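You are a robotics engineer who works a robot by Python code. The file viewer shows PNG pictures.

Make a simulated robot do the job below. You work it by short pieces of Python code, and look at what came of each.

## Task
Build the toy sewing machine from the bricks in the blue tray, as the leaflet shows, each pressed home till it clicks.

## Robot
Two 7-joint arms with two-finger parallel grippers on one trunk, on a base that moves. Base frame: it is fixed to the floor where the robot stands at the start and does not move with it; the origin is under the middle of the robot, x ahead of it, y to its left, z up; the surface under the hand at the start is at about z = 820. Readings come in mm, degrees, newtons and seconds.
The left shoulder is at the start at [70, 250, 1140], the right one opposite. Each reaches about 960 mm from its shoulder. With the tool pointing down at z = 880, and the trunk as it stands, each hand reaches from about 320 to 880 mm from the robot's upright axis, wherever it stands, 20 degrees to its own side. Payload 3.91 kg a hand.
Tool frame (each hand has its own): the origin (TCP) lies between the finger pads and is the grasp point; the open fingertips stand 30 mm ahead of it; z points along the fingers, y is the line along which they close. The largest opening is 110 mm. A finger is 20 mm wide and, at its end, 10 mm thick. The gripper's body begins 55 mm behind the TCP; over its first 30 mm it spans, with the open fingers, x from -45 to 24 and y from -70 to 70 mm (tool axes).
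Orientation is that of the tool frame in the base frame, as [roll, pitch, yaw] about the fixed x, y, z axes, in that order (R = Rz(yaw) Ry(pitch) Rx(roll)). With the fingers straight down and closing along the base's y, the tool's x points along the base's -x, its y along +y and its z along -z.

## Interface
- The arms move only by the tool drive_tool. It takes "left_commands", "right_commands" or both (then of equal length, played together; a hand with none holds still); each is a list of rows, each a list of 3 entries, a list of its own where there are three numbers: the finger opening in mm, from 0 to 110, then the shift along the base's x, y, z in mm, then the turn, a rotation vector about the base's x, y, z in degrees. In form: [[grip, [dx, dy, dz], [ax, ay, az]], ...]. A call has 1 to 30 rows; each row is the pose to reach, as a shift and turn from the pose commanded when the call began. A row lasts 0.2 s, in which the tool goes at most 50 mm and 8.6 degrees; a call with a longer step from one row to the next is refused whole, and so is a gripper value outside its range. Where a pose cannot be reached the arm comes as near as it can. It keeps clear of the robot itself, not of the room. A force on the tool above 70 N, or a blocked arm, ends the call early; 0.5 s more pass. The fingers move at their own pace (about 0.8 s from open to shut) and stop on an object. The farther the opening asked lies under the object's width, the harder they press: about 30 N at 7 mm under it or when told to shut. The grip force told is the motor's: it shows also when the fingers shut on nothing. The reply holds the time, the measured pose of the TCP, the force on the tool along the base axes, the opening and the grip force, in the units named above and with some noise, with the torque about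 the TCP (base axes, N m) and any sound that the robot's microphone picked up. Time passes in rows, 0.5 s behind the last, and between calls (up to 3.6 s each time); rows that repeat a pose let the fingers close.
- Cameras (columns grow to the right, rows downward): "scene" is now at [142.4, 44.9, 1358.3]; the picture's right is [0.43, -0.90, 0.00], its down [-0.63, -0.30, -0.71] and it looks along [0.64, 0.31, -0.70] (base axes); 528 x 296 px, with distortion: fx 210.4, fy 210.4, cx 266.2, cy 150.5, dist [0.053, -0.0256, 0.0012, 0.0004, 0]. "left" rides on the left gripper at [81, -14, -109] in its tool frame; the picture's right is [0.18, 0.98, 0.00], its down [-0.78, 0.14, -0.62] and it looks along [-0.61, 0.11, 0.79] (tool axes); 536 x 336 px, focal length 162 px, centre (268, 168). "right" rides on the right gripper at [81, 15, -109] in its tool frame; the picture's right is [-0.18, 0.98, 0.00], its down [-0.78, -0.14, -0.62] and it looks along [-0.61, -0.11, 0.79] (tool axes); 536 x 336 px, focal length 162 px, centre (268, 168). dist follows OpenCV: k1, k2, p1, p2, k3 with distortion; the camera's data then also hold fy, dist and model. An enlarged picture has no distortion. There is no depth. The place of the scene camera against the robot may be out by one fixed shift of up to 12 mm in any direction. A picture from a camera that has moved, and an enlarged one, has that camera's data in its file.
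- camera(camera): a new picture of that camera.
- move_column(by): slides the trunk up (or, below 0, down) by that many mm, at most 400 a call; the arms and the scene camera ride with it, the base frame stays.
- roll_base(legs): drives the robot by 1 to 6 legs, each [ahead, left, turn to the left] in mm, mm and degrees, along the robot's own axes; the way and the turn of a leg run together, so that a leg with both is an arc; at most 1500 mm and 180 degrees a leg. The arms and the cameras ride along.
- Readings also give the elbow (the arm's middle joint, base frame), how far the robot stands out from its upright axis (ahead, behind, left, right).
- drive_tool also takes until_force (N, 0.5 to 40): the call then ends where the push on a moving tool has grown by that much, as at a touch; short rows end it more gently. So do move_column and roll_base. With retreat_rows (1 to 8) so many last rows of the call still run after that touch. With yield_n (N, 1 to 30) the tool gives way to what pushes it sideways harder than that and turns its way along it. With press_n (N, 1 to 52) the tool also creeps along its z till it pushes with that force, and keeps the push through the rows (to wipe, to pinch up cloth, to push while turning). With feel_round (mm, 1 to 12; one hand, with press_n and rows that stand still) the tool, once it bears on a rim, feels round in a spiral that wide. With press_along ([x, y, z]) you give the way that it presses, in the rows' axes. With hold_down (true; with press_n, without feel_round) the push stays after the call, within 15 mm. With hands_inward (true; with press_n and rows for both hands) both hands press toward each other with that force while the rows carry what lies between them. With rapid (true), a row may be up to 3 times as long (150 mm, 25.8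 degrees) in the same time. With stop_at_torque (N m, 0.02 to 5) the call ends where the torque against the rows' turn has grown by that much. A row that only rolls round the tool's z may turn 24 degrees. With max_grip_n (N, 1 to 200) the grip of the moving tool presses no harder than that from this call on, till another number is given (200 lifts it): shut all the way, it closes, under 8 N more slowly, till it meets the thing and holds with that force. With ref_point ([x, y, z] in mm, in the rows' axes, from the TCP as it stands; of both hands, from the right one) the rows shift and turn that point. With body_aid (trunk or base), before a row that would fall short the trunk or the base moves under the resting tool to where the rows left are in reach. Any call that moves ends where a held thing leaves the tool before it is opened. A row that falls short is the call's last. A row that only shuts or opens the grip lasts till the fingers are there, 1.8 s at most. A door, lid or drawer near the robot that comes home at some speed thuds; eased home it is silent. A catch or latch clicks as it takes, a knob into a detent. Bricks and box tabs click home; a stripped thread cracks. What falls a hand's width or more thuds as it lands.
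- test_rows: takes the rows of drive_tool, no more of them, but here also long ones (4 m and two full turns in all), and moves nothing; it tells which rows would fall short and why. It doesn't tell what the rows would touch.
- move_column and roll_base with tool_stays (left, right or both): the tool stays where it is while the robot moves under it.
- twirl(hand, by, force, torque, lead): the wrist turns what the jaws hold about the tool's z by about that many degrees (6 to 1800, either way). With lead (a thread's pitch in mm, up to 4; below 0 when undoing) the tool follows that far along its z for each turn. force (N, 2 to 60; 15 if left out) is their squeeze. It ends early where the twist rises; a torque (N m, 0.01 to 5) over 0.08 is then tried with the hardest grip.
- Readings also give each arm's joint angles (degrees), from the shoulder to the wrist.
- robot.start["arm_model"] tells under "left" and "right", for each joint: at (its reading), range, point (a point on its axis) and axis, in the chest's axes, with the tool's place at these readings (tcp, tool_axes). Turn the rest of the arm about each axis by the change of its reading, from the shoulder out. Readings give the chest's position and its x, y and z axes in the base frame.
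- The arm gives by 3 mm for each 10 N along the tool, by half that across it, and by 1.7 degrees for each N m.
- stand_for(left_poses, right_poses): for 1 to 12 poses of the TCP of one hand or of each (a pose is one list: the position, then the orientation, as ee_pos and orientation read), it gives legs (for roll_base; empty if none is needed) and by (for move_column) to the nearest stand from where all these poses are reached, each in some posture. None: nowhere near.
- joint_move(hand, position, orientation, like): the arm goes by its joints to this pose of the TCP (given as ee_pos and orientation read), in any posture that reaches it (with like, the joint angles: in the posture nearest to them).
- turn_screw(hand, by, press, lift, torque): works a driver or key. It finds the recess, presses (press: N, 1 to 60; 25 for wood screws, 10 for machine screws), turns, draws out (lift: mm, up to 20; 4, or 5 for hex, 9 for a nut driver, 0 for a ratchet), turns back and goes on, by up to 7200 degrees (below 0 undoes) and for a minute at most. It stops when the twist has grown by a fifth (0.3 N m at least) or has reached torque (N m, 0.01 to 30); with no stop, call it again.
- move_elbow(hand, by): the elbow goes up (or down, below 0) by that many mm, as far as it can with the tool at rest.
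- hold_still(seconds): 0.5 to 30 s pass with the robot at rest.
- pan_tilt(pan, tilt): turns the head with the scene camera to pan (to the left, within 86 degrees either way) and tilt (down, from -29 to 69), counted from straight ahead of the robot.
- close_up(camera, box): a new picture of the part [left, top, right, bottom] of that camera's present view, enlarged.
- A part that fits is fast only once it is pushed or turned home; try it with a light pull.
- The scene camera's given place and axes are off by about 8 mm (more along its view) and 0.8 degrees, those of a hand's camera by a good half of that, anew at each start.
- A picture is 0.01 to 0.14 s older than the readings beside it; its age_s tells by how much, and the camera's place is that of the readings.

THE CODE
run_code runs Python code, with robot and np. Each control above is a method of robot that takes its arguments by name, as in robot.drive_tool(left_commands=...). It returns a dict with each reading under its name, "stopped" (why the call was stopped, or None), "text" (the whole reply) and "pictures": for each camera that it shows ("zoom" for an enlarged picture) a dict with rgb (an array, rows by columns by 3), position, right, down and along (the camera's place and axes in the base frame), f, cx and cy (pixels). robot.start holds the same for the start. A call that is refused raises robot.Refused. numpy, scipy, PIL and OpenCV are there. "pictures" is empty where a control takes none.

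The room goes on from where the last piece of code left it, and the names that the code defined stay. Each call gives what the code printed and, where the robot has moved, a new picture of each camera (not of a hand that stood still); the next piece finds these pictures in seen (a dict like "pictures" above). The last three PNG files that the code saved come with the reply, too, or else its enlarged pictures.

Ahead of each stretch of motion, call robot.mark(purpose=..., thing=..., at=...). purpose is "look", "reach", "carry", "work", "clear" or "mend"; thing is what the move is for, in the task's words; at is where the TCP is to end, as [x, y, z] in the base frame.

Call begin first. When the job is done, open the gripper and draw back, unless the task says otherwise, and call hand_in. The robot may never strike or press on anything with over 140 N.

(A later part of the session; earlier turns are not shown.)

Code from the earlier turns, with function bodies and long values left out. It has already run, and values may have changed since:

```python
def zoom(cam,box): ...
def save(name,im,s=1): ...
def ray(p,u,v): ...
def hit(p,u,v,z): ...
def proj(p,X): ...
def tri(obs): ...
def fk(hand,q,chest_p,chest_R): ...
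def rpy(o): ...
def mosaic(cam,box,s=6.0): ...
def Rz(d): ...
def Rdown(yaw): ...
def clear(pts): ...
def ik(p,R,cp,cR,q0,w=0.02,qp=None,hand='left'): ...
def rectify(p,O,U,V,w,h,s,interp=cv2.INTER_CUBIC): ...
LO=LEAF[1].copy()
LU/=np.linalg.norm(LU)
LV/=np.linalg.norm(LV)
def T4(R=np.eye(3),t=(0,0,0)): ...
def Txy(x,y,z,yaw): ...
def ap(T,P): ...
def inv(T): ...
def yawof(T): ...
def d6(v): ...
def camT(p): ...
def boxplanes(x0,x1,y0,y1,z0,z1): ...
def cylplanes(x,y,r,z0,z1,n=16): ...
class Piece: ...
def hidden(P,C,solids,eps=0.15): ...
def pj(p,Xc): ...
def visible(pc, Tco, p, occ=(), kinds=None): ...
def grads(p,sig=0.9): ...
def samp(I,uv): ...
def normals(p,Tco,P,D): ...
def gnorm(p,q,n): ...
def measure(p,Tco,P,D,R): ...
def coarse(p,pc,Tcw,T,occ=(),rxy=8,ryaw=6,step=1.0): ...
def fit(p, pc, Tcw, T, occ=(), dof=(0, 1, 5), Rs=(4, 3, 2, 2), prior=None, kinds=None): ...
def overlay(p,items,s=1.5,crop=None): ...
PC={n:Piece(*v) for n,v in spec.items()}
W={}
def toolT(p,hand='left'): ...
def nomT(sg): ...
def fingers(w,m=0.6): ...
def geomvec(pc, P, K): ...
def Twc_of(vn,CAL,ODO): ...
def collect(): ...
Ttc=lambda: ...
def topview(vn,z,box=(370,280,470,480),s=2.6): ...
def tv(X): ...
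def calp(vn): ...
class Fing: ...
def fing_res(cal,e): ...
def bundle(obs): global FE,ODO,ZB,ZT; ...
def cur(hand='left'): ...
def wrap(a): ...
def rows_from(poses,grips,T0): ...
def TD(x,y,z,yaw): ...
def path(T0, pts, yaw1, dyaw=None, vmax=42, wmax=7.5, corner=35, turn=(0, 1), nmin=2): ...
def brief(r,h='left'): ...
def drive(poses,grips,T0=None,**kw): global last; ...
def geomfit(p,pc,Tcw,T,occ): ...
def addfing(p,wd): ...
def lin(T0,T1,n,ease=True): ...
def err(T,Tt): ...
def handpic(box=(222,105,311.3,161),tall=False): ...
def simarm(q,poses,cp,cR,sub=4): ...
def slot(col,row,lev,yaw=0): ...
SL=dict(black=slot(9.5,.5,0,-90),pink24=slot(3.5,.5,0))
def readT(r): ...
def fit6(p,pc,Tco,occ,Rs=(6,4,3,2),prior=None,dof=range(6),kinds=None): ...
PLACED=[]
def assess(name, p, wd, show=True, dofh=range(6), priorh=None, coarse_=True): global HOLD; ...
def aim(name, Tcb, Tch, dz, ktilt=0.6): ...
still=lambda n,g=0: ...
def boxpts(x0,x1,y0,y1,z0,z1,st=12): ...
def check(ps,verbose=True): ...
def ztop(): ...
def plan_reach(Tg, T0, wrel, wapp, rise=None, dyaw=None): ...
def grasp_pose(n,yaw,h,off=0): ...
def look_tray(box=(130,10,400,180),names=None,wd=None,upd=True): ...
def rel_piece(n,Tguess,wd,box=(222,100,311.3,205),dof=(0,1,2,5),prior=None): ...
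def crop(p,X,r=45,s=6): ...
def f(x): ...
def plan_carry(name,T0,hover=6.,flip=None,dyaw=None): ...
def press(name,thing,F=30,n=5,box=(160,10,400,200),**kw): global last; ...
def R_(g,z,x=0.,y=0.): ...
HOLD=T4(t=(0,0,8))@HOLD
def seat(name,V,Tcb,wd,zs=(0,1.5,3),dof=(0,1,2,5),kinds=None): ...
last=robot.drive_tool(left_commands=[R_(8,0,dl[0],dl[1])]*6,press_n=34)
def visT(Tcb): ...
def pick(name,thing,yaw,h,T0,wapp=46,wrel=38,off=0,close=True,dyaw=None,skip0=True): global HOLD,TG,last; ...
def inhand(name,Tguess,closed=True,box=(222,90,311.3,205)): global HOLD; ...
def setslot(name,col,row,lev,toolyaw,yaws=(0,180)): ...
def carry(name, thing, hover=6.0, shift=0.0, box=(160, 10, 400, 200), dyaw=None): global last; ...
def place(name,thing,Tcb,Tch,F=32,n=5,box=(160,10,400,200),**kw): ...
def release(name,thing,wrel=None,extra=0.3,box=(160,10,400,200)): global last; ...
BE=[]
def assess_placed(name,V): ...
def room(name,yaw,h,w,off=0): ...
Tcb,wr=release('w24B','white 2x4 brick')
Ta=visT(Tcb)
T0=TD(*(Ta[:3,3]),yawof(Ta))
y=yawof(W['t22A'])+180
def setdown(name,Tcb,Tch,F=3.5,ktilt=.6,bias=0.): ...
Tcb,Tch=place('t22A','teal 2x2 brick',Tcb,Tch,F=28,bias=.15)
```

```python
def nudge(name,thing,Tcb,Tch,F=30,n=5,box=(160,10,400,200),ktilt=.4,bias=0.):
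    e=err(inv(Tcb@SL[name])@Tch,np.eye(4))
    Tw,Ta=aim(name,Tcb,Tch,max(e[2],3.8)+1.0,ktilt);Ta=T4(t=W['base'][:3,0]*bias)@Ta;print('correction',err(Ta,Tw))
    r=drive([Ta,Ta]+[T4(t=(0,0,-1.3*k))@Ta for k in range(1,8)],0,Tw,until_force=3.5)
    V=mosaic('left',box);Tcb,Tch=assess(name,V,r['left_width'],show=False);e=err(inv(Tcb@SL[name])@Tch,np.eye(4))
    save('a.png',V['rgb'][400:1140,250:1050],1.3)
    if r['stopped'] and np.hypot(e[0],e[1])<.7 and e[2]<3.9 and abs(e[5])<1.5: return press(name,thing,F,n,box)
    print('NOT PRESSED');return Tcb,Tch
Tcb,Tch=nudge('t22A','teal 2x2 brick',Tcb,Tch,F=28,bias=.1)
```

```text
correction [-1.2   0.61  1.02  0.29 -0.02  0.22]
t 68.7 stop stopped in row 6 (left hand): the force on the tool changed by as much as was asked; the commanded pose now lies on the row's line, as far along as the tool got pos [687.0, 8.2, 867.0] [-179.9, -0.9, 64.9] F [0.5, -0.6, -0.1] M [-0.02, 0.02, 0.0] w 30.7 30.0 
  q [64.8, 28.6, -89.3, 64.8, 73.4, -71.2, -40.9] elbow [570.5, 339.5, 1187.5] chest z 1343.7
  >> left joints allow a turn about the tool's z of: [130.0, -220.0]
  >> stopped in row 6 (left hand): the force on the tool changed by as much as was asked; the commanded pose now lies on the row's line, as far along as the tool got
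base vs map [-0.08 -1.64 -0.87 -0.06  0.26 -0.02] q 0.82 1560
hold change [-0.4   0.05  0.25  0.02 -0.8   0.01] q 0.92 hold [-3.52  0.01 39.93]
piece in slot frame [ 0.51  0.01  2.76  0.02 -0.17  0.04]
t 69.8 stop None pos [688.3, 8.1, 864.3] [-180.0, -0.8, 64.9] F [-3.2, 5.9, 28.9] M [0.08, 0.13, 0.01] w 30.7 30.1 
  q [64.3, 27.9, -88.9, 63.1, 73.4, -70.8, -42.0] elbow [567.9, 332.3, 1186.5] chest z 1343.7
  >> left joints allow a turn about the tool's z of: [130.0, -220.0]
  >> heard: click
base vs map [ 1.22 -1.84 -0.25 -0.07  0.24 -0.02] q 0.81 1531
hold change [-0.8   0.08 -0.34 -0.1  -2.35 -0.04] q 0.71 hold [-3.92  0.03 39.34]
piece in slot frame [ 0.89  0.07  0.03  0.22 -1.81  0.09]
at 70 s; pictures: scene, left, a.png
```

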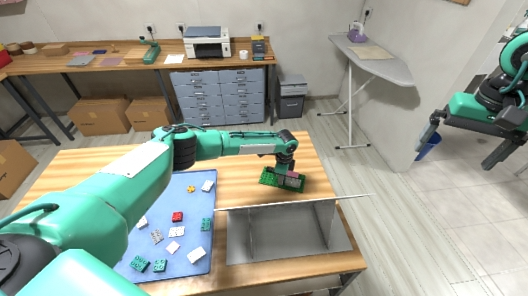

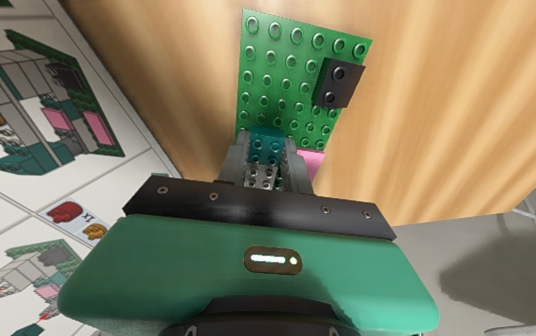

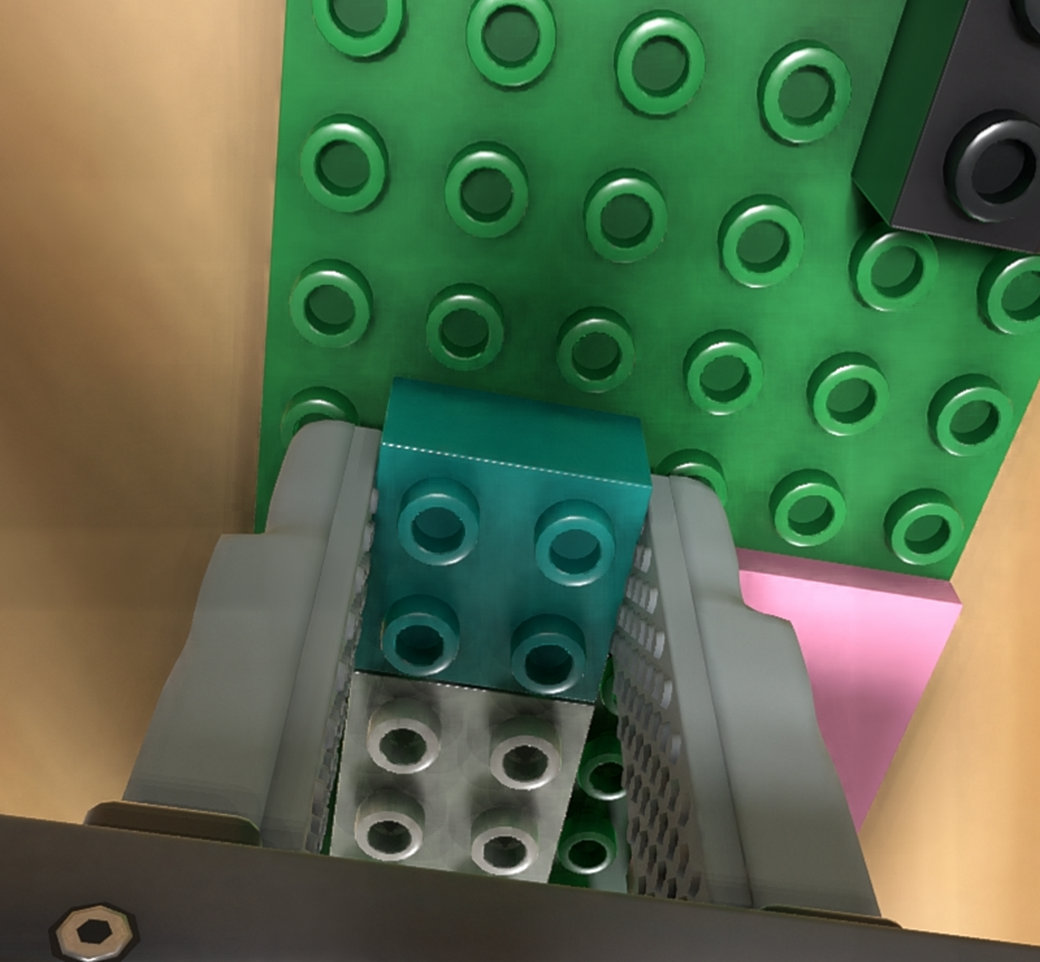

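```python
def tail(ps,n=(3.,1.2,.3)):
    # replace the last stretch by a gentler arrival
    E=ps[-1];return ps[:-1]+[T4(t=(0,0,z))@E for z in n if z<ps[-2][2,3]-E[2,3]-1]+[E]
_pc=plan_carry
def plan_carry(*a,**k):
    ps,Tt=_pc(*a,**k);return tail(ps),Tt
def assess(name,p,wd,show=True,dofh=range(6),priorh=(3,3,1.5,.15,.15,3),coarse_=True):
    Tw=readT(last);Tcw=inv(Tw@Ttc());Tct=inv(Ttc());fo=(Tct,fingers(wd,.6))
    Tb=W['base']
    def occs(Tcb): return [fo]+([(Tct@HOLD,PC[name].solids)] if name else [])+[(Tcb@SL[n],PC[n].solids) for n in PLACED]
    Tb,sc=coarse(p,PC['base'],Tcw,Tb,occs(Tcw@Tb),rxy=4,ryaw=.5,step=.4)
    Tcb,d=fit6(p,PC['base'],Tcw@Tb,occs(Tcw@Tb),Rs=(10,8,6,4,3,2))
    e=err(inv(Tcw)@Tcb,W['base']);BE.append(inv(Tcw)@Tcb)
    print('base vs map',e,'q',round(d['q'],2),len(d['P']))
    items=[(Tcb,d['P'],(255,0,0))];Tch=None
    if name:
        Tch,dh=fit6(p,PC[name],Tct@HOLD,[(Tct,fingers(wd,0))],Rs=(6,5,4,3,2),dof=dofh,prior=priorh)
        print('hold change',err(Ttc()@Tch,HOLD),'q',round(dh['q'],2),'hold',(Ttc()@Tch)[:3,3]);items.append((Tch,dh['P'],(255,255,0)))
        print('piece in slot frame',err(inv(Tcb@SL[name])@Tch,np.eye(4)))
    if show: save('a.png',overlay(p,items,1.))
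    return Tcb,Tch
def updbase(k=3,dxy=None):
    A=BE[-k:];z=.7*W['base'][2,3]+.3*np.mean([T[2,3] for T in A]);xy=np.mean([T[:2,3] for T in A],0) if dxy is None else W['base'][:2,3]+dxy
    W['base']=Txy(*xy,z,np.mean([yawof(T) for T in A]));print('base',W['base'][:3,3],round(yawof(W['base']),2))
Tcb,wr=release('t22A','teal 2x2 brick');updbase(1,np.array([.3,-1.6]))
T0=visT(Tcb)
y=yawof(W['w24C'])
if room('w24C',y,10,46)>5: T=pick('w24C','white 2x4 brick',y,10,T0,wapp=46,wrel=wr)
```

```text
t 71.4 stop None pos [688.7, 8.5, 864.6] [-179.9, -0.8, 64.8] F [-0.2, 0.6, 0.8] M [0.02, -0.01, 0.05] w 38.4 0.1 
  q [64.4, 28.5, -88.8, 64.4, 73.1, -71.0, -41.3] elbow [570.4, 336.4, 1188.7] chest z 1343.1
  >> left joints allow a turn about the tool's z of: [130.0, -220.0]
base vs map [ 1.5  -2.27  0.04 -0.11  0.26 -0.16] q 0.81 1588
t22A on its seat [ 0.11 -0.05 -0.06  0.    0.   -0.07] q 0.86 316
base [700.74  -0.71 818.69] 64.65
w24C 3 room [(np.float64(38.8), 't23'), (np.float64(50.4), 'w210')]
20 rows; arm clearance 180 gripper clearance 71 joint margins [103.  41.  36.  27.  90.  41.  49.] max dq 8 end q [  47.  101. -111.  111.   66.  -29. -119.] [ 393.  731. 1379.]
t 76.6 stop None pos [502.1, 590.0, 863.4] [-179.8, 0.2, 3.5] F [0.2, 0.2, 0.2] M [0.01, -0.03, 0.03] w 30.5 29.8 
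  q [46.3, 101.3, -109.3, 112.0, 66.2, -30.3, -118.4] elbow [391.7, 735.6, 1376.9] chest z 1342.6
  >> left joints allow a turn about the tool's z of: [50.0, -300.0]
reading - aim [ 1.21 -3.12  0.88  0.19  0.21  0.24]
w24C in tool [-0.81  0.12 40.29] [179.65  -0.22   0.21] q 0.78 vs plan [-0.81  0.12  0.29]
at 77 s; pictures: scene, left, a.png
```

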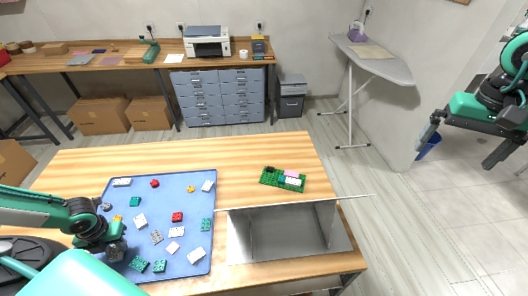

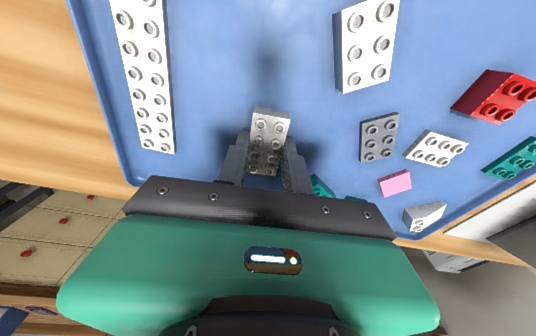

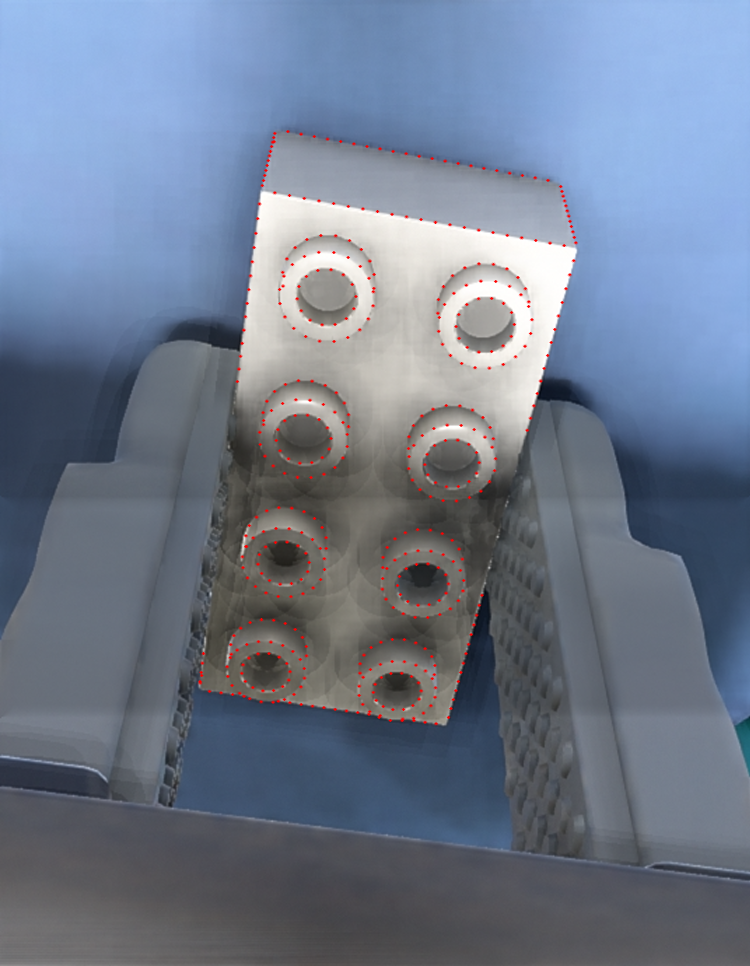

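```python
class Comp:
    kind='comp';nx=12;studs=[]
    def __init__(s):
        P=[PC['base'].P];D=[PC['base'].D];K=[PC['base'].K];s.solids=list(PC['base'].solids);s.own=[np.full(len(P[0]),'base',object)]
        for n in PLACED:
            T=SL[n];pc=PC[n];P.append(ap(T,pc.P));D.append(pc.D@T[:3,:3].T);K.append(pc.K);s.own.append(np.full(len(pc.P),n,object))
            for pl in pc.solids:
                nn=pl[:,:3]@T[:3,:3].T;s.solids.append(np.c_[nn,pl[:,3]+nn@T[:3,3]])
        s.P,s.D,s.K=np.vstack(P),np.vstack(D),np.concatenate(K)
        inside=np.zeros(len(s.P),bool)
        for pl in s.solids: inside|=((s.P+[0,0,.05])@pl[:,:3].T<pl[:,3]-.02).all(1)&(s.K>=3)
        s.P,s.D,s.K=s.P[~inside],s.D[~inside],s.K[~inside]
_comp={}
def comp():
    k=tuple(PLACED)
    if k not in _comp: _comp.clear();_comp[k]=Comp()
    return _comp[k]
def assess(name,p,wd,show=True,dofh=range(6),priorh=(3,3,1.5,.15,.15,3)):
    Tw=readT(last);Tcw=inv(Tw@Ttc());Tct=inv(Ttc());oc=[(Tct,fingers(wd,.6))]+([(Tct@HOLD,PC[name].solids)] if name else [])
    C=comp();best=(-1,None)
    for dz in(-1.5,0,1.5):
        Tb,sc=coarse(p,C,Tcw,T4(t=(0,0,dz))@W['base'],oc,rxy=4,ryaw=0,step=.4)
        if sc>best[0]: best=(sc,Tb)
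    Tcb,d=fit6(p,C,Tcw@best[1],oc,Rs=(8,6,4,3,2))
    e=err(inv(Tcw)@Tcb,W['base']);BE.append(inv(Tcw)@Tcb)
    print('base vs map',e,'q',round(d['q'],2),len(d['P']))
    items=[(Tcb,d['P'],(255,0,0))];Tch=None
    if name:
        Tch,dh=fit6(p,PC[name],Tct@HOLD,[(Tct,fingers(wd,0))],Rs=(6,5,4,3,2),dof=dofh,prior=priorh)
        print('hold change',err(Ttc()@Tch,HOLD),'q',round(dh['q'],2),'hold',(Ttc()@Tch)[:3,3]);items.append((Tch,dh['P'],(255,255,0)))
        print('piece in slot frame',err(inv(Tcb@SL[name])@Tch,np.eye(4)))
    if show: save('a.png',overlay(p,items,1.))
    return Tcb,Tch
setslot('w24C',8.5,3.5,0,64.5)
Tcb,Tch=carry('w24C','white 2x4 brick',hover=6,shift=4,box=(160,30,400,220))
```

```text
21 rows; arm clearance 193 gripper clearance 78 joint margins [104.  40.  39.  26.  89.  41.  48.] max dq 8 end q [ 64.  34. -87.  67.  74. -71. -45.] [ 573.  374. 1193.]
t 80.9 stop None pos [708.1, 53.8, 875.8] [-180.0, -0.2, 64.9] F [0.1, 0.9, 0.5] M [-0.03, 0.01, 0.02] w 30.5 30.5 
  q [64.2, 34.8, -87.7, 68.4, 74.1, -70.8, -43.7] elbow [576.3, 378.7, 1196.1] chest z 1342.1
  >> left joints allow a turn about the tool's z of: [120.0, -220.0]
base vs map [-0.16 -0.99 -0.18 -0.12  0.14 -0.16] q 0.79 1094
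hold change [ 0.09 -0.03 -0.06 -0.03 -0.04 -0.01] q 0.9 hold [-0.73  0.09 40.23]
piece in slot frame [ 4.69  1.05 10.8  -0.45 -0.12  0.22]
vision - aim [-0.99  1.01  0.33  0.3  -0.23  0.21]
at 81 s; pictures: scene, left, a.png
```

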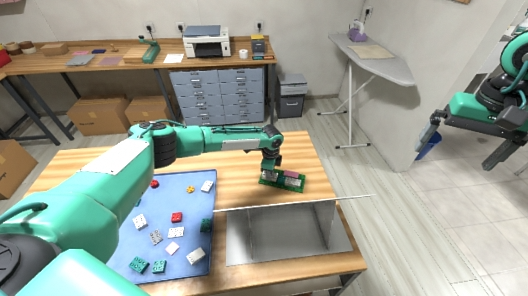

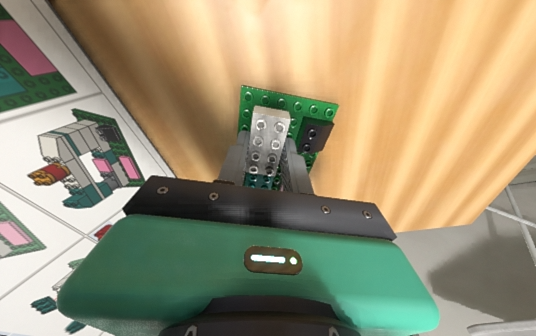

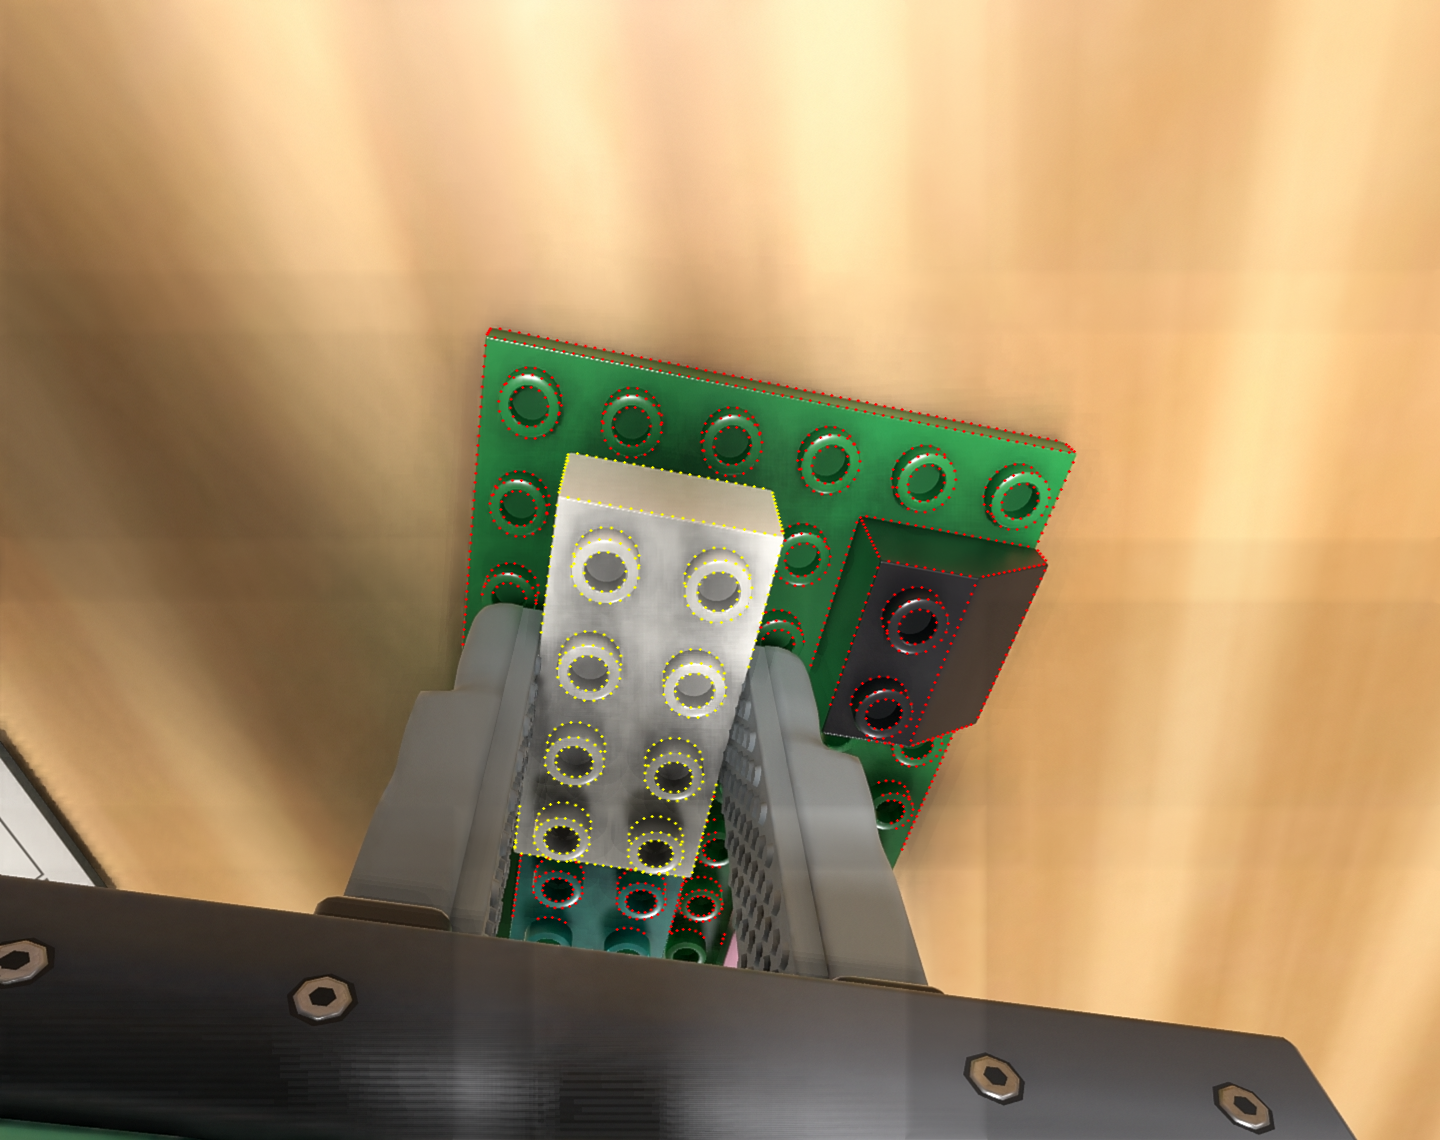

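```python
Tcb,Tch=place('w24C','white 2x4 brick',Tcb,Tch,F=32,bias=.35)
```

```text
correction [-0.73 -4.41 -3.98  0.05  0.28 -0.22]
t 83.0 stop stopped in row 8 (left hand): the force on the tool changed by as much as was asked; the commanded pose now lies on the row's line, as far along as the tool got pos [708.5, 50.9, 869.4] [-179.5, 0.0, 65.0] F [0.0, -0.1, -0.2] M [-0.01, -0.01, 0.0] w 30.5 29.5 
  q [63.7, 33.8, -87.5, 66.8, 74.4, -70.6, -44.5] elbow [573.0, 373.3, 1192.0] chest z 1342.1
  >> left joints allow a turn about the tool's z of: [120.0, -220.0]
  >> stopped in row 8 (left hand): the force on the tool changed by as much as was asked; the commanded pose now lies on the row's line, as far along as the tool got
base vs map [ 1.3   0.79  0.7  -0.12  0.13  0.14] q 0.76 1120
hold change [ 0.06 -0.02 -0.02 -0.04 -0.02 -0.01] q 0.89 hold [-0.75  0.09 40.27]
piece in slot frame [-0.06  0.08  3.47  0.04  0.07  0.02]
t 84.2 stop None pos [708.2, 49.4, 864.5] [-179.6, 0.0, 65.0] F [-4.2, 6.3, 30.9] M [0.24, 0.04, -0.02] w 30.5 30.2 
  q [63.1, 32.9, -87.1, 64.9, 74.3, -70.2, -45.6] elbow [570.2, 369.8, 1184.8] chest z 1342.2
  >> left joints allow a turn about the tool's z of: [120.0, -220.0]
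  >> heard: click
base vs map [ 1.02 -0.74 -0.67 -0.13  0.14  0.18] q 0.75 1106
hold change [ 0.04 -0.05 -0.1   0.   -0.14 -0.04] q 0.9 hold [-0.77  0.06 40.19]
piece in slot frame [-0.03  0.03  0.02 -0.02  0.19  0.01]
at 84 s; pictures: scene, left, a.png
```

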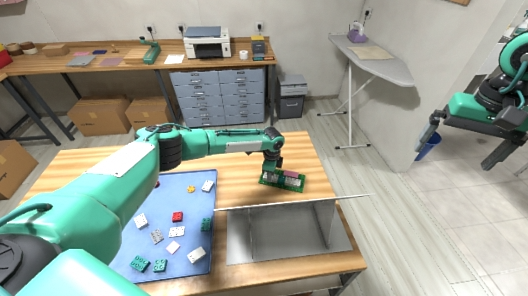

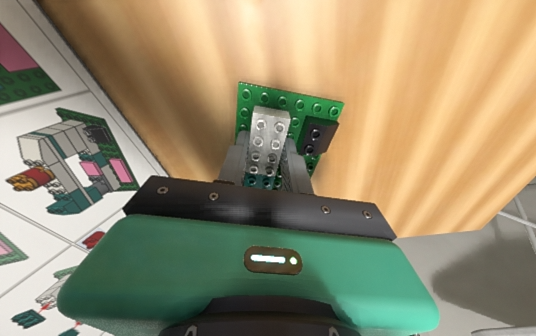

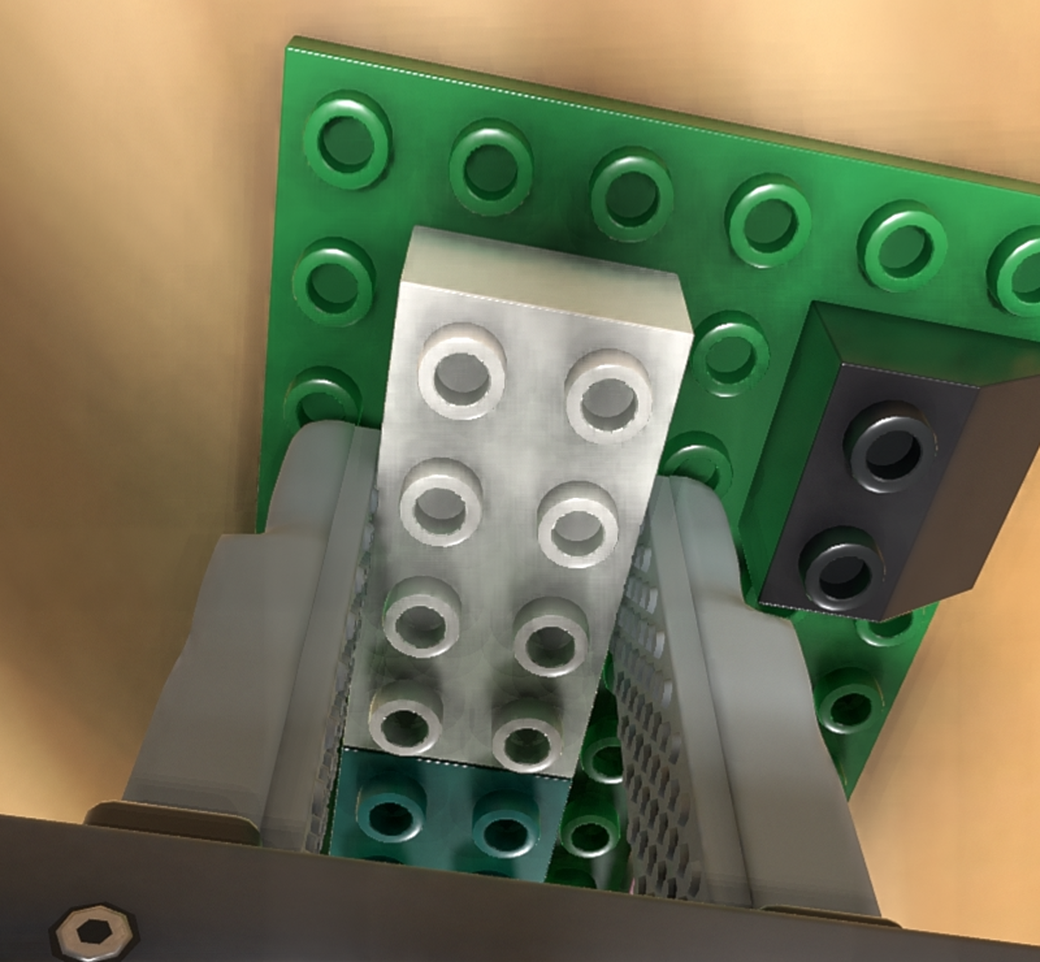

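```python
Tcb,wr=release('w24C','white 2x4 brick',wrel=35.5);updbase(4)
Lf=mosaic('left',[0,0,170,230],s=4);Tc=visT(Tcb)@Ttc();Lf.update(position=Tc[:3,3],right=Tc[:3,0],down=Tc[:3,1],along=Tc[:3,2])
save('b.png',rectify(Lf,LO+200*LU+190*LV+[4,0,0],LU,LV,200,110,7))
T0=visT(Tcb)
y=yawof(W['g23'])
if room('g23',y,2.4,46)>5: T=pick('g23','grey 2x3 plate',y,2.4,T0,wapp=46,wrel=wr)
```

```text
t 85.4 stop None pos [708.0, 51.2, 863.7] [-179.5, 0.0, 65.0] F [-0.1, -0.3, 0.3] M [0.02, 0.04, 0.02] w 35.2 0.1 
  q [63.1, 33.6, -87.1, 66.4, 73.9, -70.3, -44.7] elbow [574.4, 373.9, 1189.8] chest z 1343.3
  >> left joints allow a turn about the tool's z of: [120.0, -220.0]
base vs map [ 1.05  0.16 -0.28 -0.21  0.15  0.  ] q 0.81 1616
w24C on its seat [ 0.07  0.02  0.13  0.    0.   -0.02] q 0.9 536
base [701.55  -0.9  818.66] 64.69
g23 31 room [(np.float64(7.9), 'wp23'), (np.float64(22.7), 'red22')]
16 rows; arm clearance 192 gripper clearance 72 joint margins [105.  52.  45.  25.  89.  42.  92.] max dq 7 end q [  47.   90. -102.  114.   60.  -41.  -76.] [ 441.  701. 1330.]
t 89.9 stop None pos [530.3, 481.0, 855.7] [-179.9, 0.3, 31.2] F [0.1, -0.3, 1.0] M [0.01, 0.0, -0.01] w 31.0 30.1 
  q [41.7, 90.6, -96.3, 114.3, 60.6, -41.6, -76.3] elbow [441.2, 701.5, 1330.2] chest z 1342.9
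  >> left joints allow a turn about the tool's z of: [90.0, -240.0]
reading - aim [ 1.23 -0.45  0.78 -0.07  0.31 -0.13]
g23 in tool [ 0.11  0.11 33.01] [-179.92   -0.37   -0.61] q 0.83 vs plan [0.11 0.11 0.61]
at 90 s; pictures: scene, right, left, b.png, a.png
```

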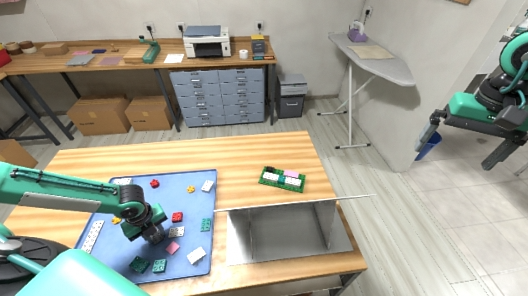

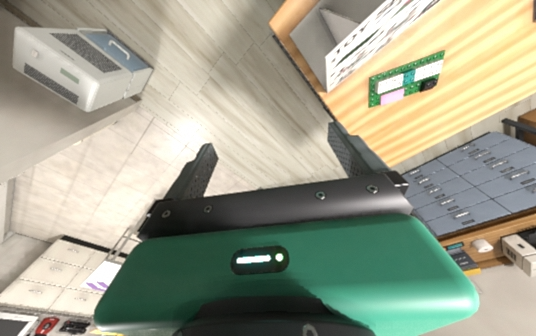

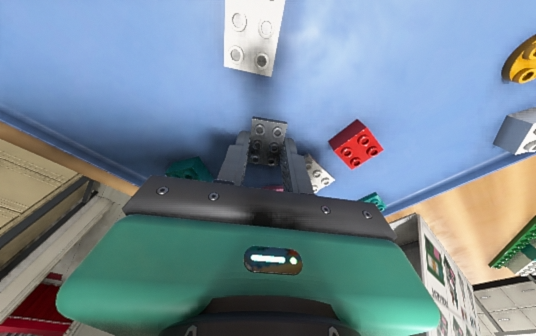

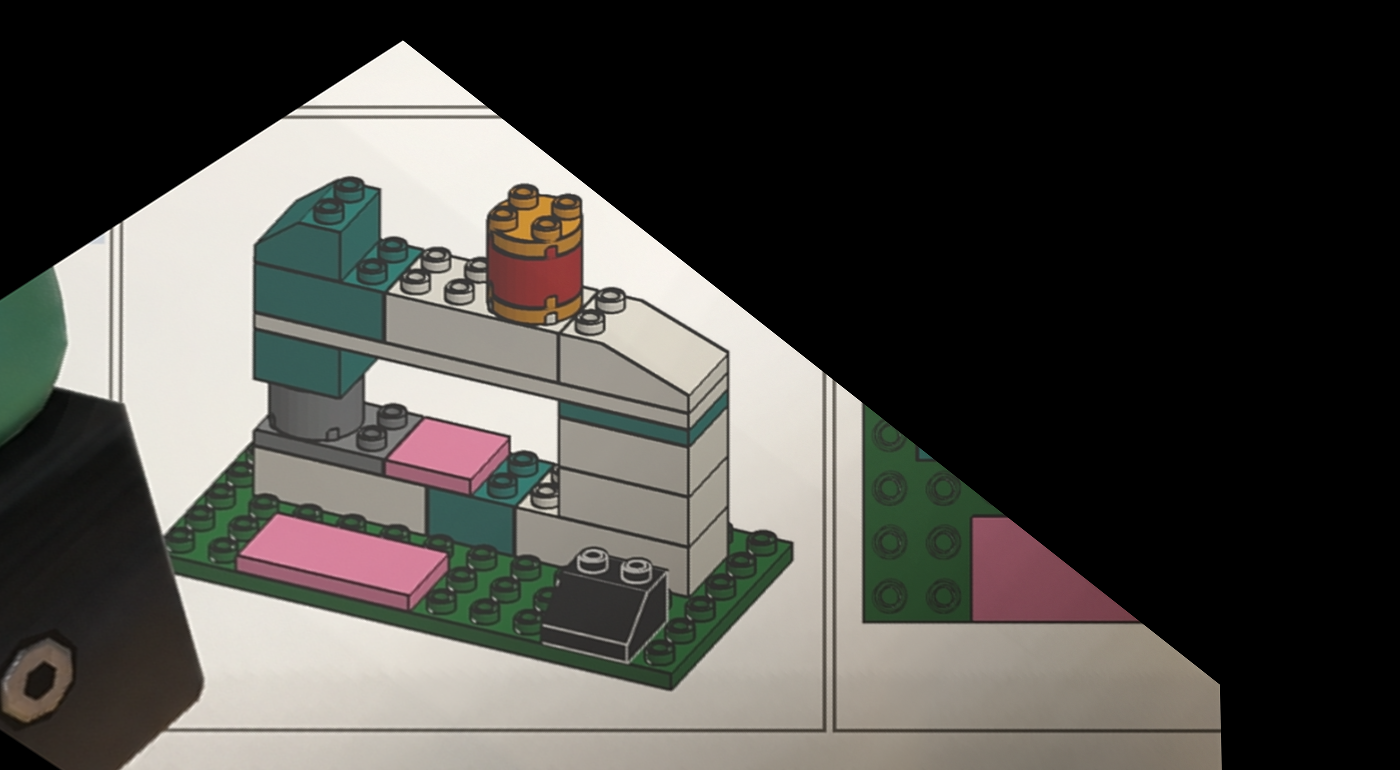

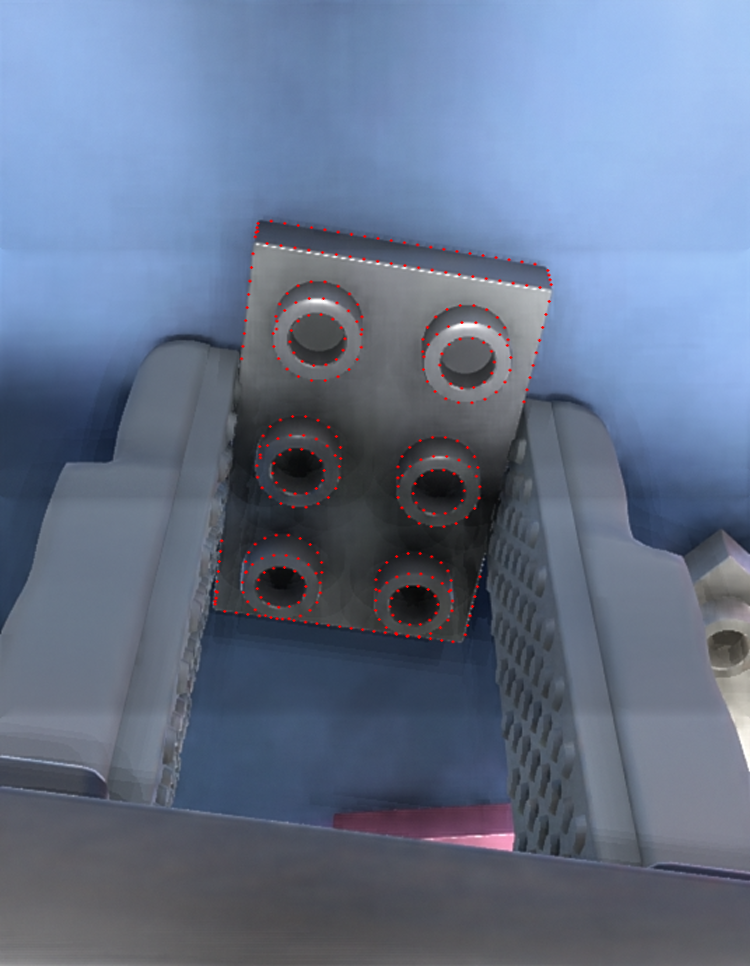

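```python
setslot('g23',2,3.5,3,64.5)
Tcb,Tch=carry('g23','grey 2x3 plate',hover=5)
```

```text
20 rows; arm clearance 145 gripper clearance 60 joint margins [106.  45.  52.  25.  92.  37.  93.] max dq 6 end q [ 63.  22. -82.  61.  69. -76. -41.] [ 553.  295. 1174.]
t 94.8 stop None pos [661.5, -44.7, 886.8] [179.9, 0.4, 63.8] F [-0.4, -0.4, -0.3] M [0.03, 0.0, 0.02] w 31.0 30.1 
  q [65.3, 23.6, -86.7, 63.6, 72.3, -73.5, -39.2] elbow [563.0, 300.1, 1188.4] chest z 1342.9
  >> left joints allow a turn about the tool's z of: [130.0, -220.0]
base vs map [-0.87 -0.31 -0.4  -0.03  0.12  0.1 ] q 0.82 1941
hold change [ 0.23 -0.09 -0.16  0.04  0.13  0.07] q 0.79 hold [ 0.34  0.02 32.85]
piece in slot frame [ 0.03  0.9   9.99 -0.06  0.56 -0.45]
vision - aim [-0.71  0.56  0.44 -0.38 -0.03 -0.38]
at 95 s; pictures: scene, left, a.png
```

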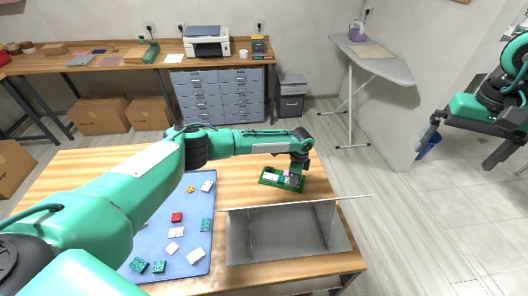

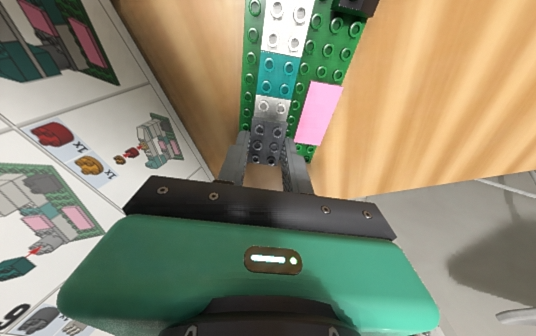

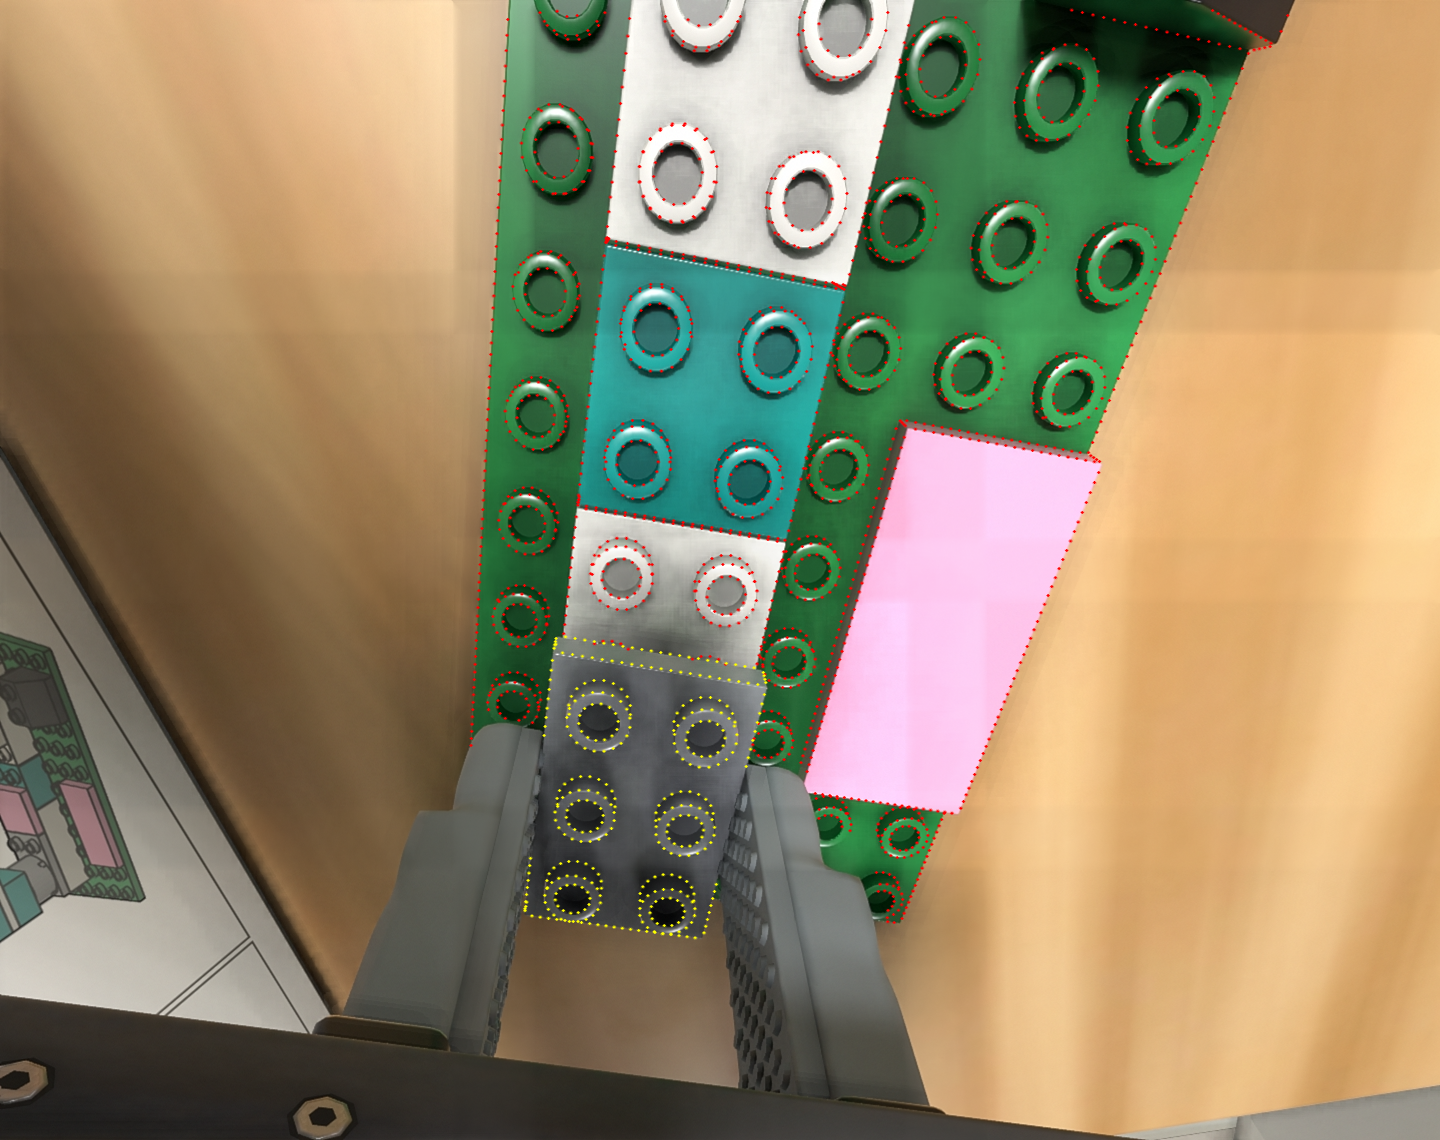

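```python
Tcb,Tch=place('g23','grey 2x3 plate',Tcb,Tch,F=30)
```

```text
correction [ 0.74 -0.6  -3.19  0.32 -0.11  0.45]
t 96.5 stop stopped in row 6 (left hand): the force on the tool changed by as much as was asked; the commanded pose now lies on the row's line, as far along as the tool got pos [663.9, -47.4, 880.6] [-179.9, -0.2, 64.2] F [0.5, 0.3, 0.2] M [-0.03, -0.01, -0.04] w 31.0 29.5 
  q [65.0, 22.6, -86.7, 61.8, 72.1, -73.5, -39.4] elbow [558.7, 292.4, 1182.6] chest z 1342.8
  >> left joints allow a turn about the tool's z of: [130.0, -220.0]
  >> stopped in row 6 (left hand): the force on the tool changed by as much as was asked; the commanded pose now lies on the row's line, as far along as the tool got
base vs map [ 0.3  -0.81 -0.31  0.07  0.02  0.01] q 0.81 1867
hold change [ 0.23 -0.04 -0.16 -0.    0.11  0.15] q 0.78 hold [ 0.34  0.06 32.86]
piece in slot frame [-1.04 -1.21  3.84  0.12  0.11 -0.03]
NOT PRESSED
at 97 s; pictures: scene, left, a.png
```

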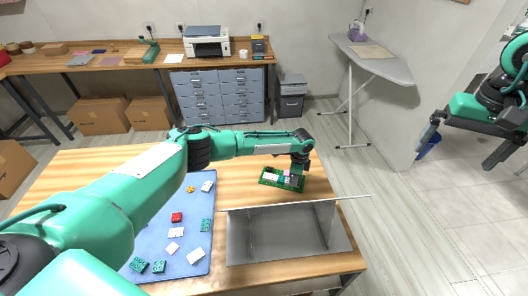

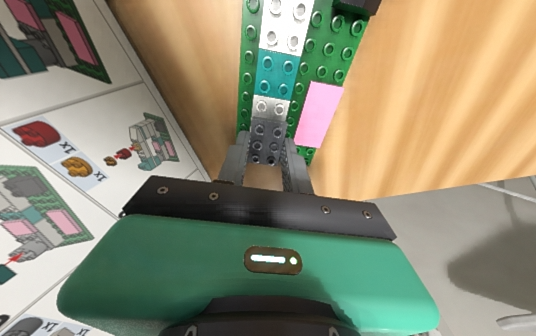

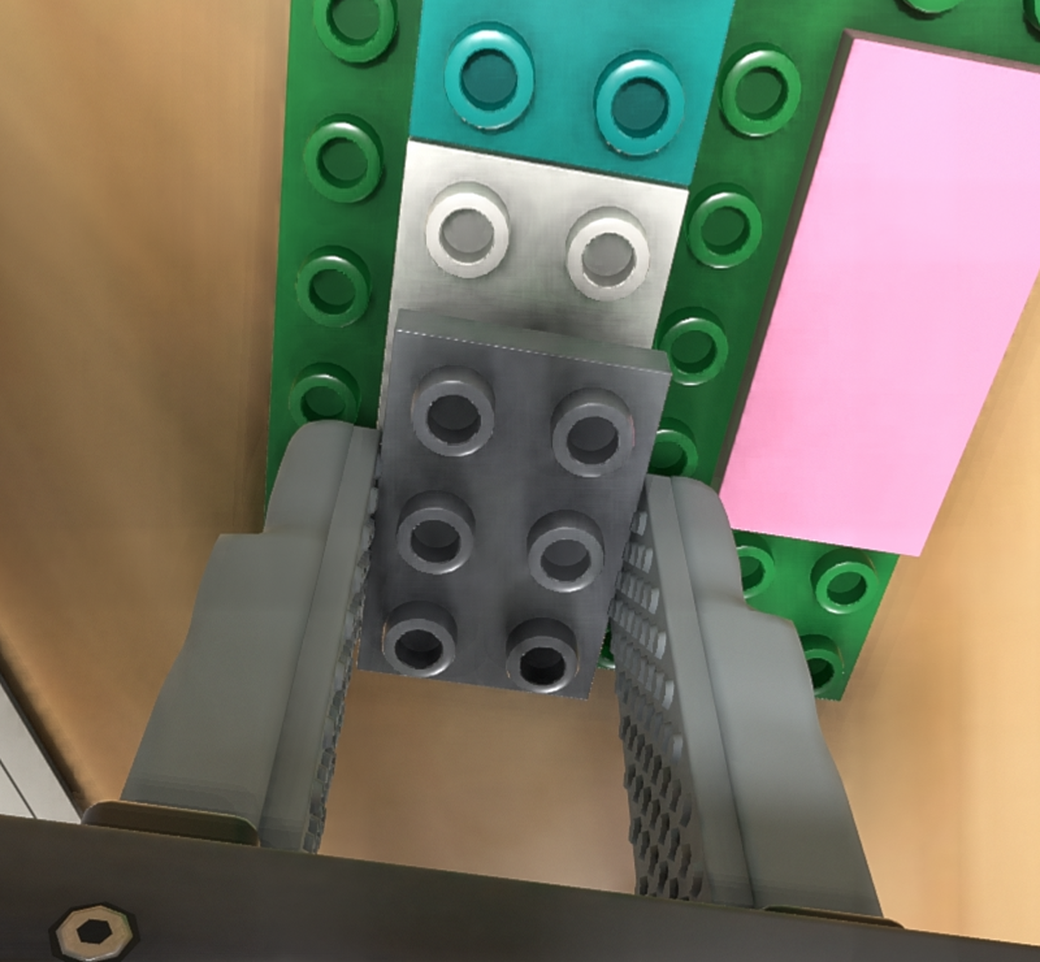

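```python
CSUM=np.zeros(3);RL_=[]
_dt=robot.drive_tool
def DT(**kw):
    global CSUM
    r=_dt(**kw)
    if 'left_commands' in kw: CSUM=CSUM+np.array(kw['left_commands'][-1][1])
    RL_.append(dict(c=CSUM.copy(),**{k:v for k,v in r.items() if k not in('text','pictures')}));return r
robot.drive_tool=DT
def nudge(name,thing,Tcb,Tch,F=30,n=5,box=(160,10,400,200),ktilt=0.,bias=0.):
    e=err(inv(Tcb@SL[name])@Tch,np.eye(4))
    Tw,Ta=aim(name,Tcb,Tch,max(e[2],3.8)+.7,ktilt);Ta=T4(t=W['base'][:3,0]*bias)@Ta;print('correction',err(Ta,Tw))
    r=drive([Ta,T4(t=(0,0,-.3))@Ta]+[T4(t=(0,0,-1.3*k))@Ta for k in range(1,8)],0,Tw,until_force=3.5)
    V=mosaic('left',box);Tcb,Tch=assess(name,V,r['left_width'],show=False);e=err(inv(Tcb@SL[name])@Tch,np.eye(4))
    save('a.png',V['rgb'][400:1140,250:1050],1.3)
    if r['stopped'] and np.hypot(e[0],e[1])<.7 and e[2]<3.9 and abs(e[5])<1.5: return press(name,thing,F,n,box)
    print('NOT PRESSED');return Tcb,Tch
Tcb,Tch=nudge('g23','grey 2x3 plate',Tcb,Tch,F=30)
print(last['text'])
```

```text
correction [-0.65  1.46  0.7   0.   -0.    0.03]
t 98.2 stop stopped in row 6 (left hand): the force on the tool changed by as much as was asked; the commanded pose now lies on the row's line, as far along as the tool got pos [663.9, -45.2, 880.9] [-179.9, -0.1, 64.2] F [0.9, -0.7, 1.1] M [0.0, 0.01, 0.02] w 31.0 30.1 
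  q [64.8, 22.7, -86.7, 62.0, 72.0, -73.5, -39.3] elbow [556.1, 297.2, 1185.6] chest z 1342.9
  >> left joints allow a turn about the tool's z of: [130.0, -220.0]
  >> stopped in row 6 (left hand): the force on the tool changed by as much as was asked; the commanded pose now lies on the row's line, as far along as the tool got
base vs map [ 0.95  0.11  0.83  0.03  0.08 -0.02] q 0.82 1878
hold change [ 0.25 -0.08 -0.19  0.02  0.13  0.07] q 0.78 hold [ 0.36  0.03 32.83]
piece in slot frame [-0.23 -0.05  2.96  0.12  0.13  0.07]
t 99.4 stop None pos [664.4, -46.2, 875.8] [180.0, -0.1, 64.2] F [-4.1, 6.3, 31.5] M [0.12, 0.11, 0.01] w 31.0 30.0 
  q [64.3, 21.8, -86.4, 60.0, 71.9, -73.1, -40.4] elbow [555.6, 289.8, 1179.5] chest z 1342.0
  >> left joints allow a turn about the tool's z of: [130.0, -220.0]
  >> heard: click
base vs map [ 1.5  -0.92 -0.86  0.05  0.06 -0.05] q 0.81 1862
hold change [ 0.28 -0.12 -0.35 -0.02  0.11  0.13] q 0.84 hold [ 0.39 -0.01 32.66]
piece in slot frame [-0.2  -0.05 -0.26 -0.02  0.18  0.05]
t: 99.4
left_ee_pos: [664.4, -46.2, 875.8]
left_orientation: [180.0, -0.1, 64.2]
left_contact_force: [-4.1, 6.3, 31.5]
left_mean force: [-1.96, 3.23, 18.54]
left_wrist_torque: [0.12, 0.11, 0.01]
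left_width: 31.0
left_gripper_force: 30.0
left_joint angles: [64.3, 21.8, -86.4, 60.0, 71.9, -73.1, -40.4]
left_elbow: [555.6, 289.8, 1179.5]
right_ee_pos: [394.4, -267.6, 1256.5]
right_orientation: [-179.9, 0.0, 144.7]
right_contact_force: [0.5, 0.4, -0.5]
right_mean force: [-0.08, 0.12, -0.1]
right_wrist_torque: [0.0, 0.02, -0.03]
right_width: 109.6
right_gripper_force: 0.0
right_joint angles: [94.0, 36.5, -80.2, 95.6, -85.6, 101.8, -120.1]
right_elbow: [58.2, -398.2, 1371.8]
left joints allow a turn about the tool's z of: [130.0, -220.0]
trunk travel left (down, up): [-778.0, 162.0]
robot x, y, heading: [-0.5, 217.1, -35.0]
stands out: [754.0, 290.0, 455.0, 550.0]
chest position: [-0.3, 217.3, 1342.0]
chest axes: [[0.8165, -0.5773, -0.0005], [0.5773, 0.8165, 0.0006], [0.0001, -0.0008, 1.0]]
head pan, tilt: [25.7, 44.4]
heard: click
at 99 s; pictures: scene, left, a.png
```

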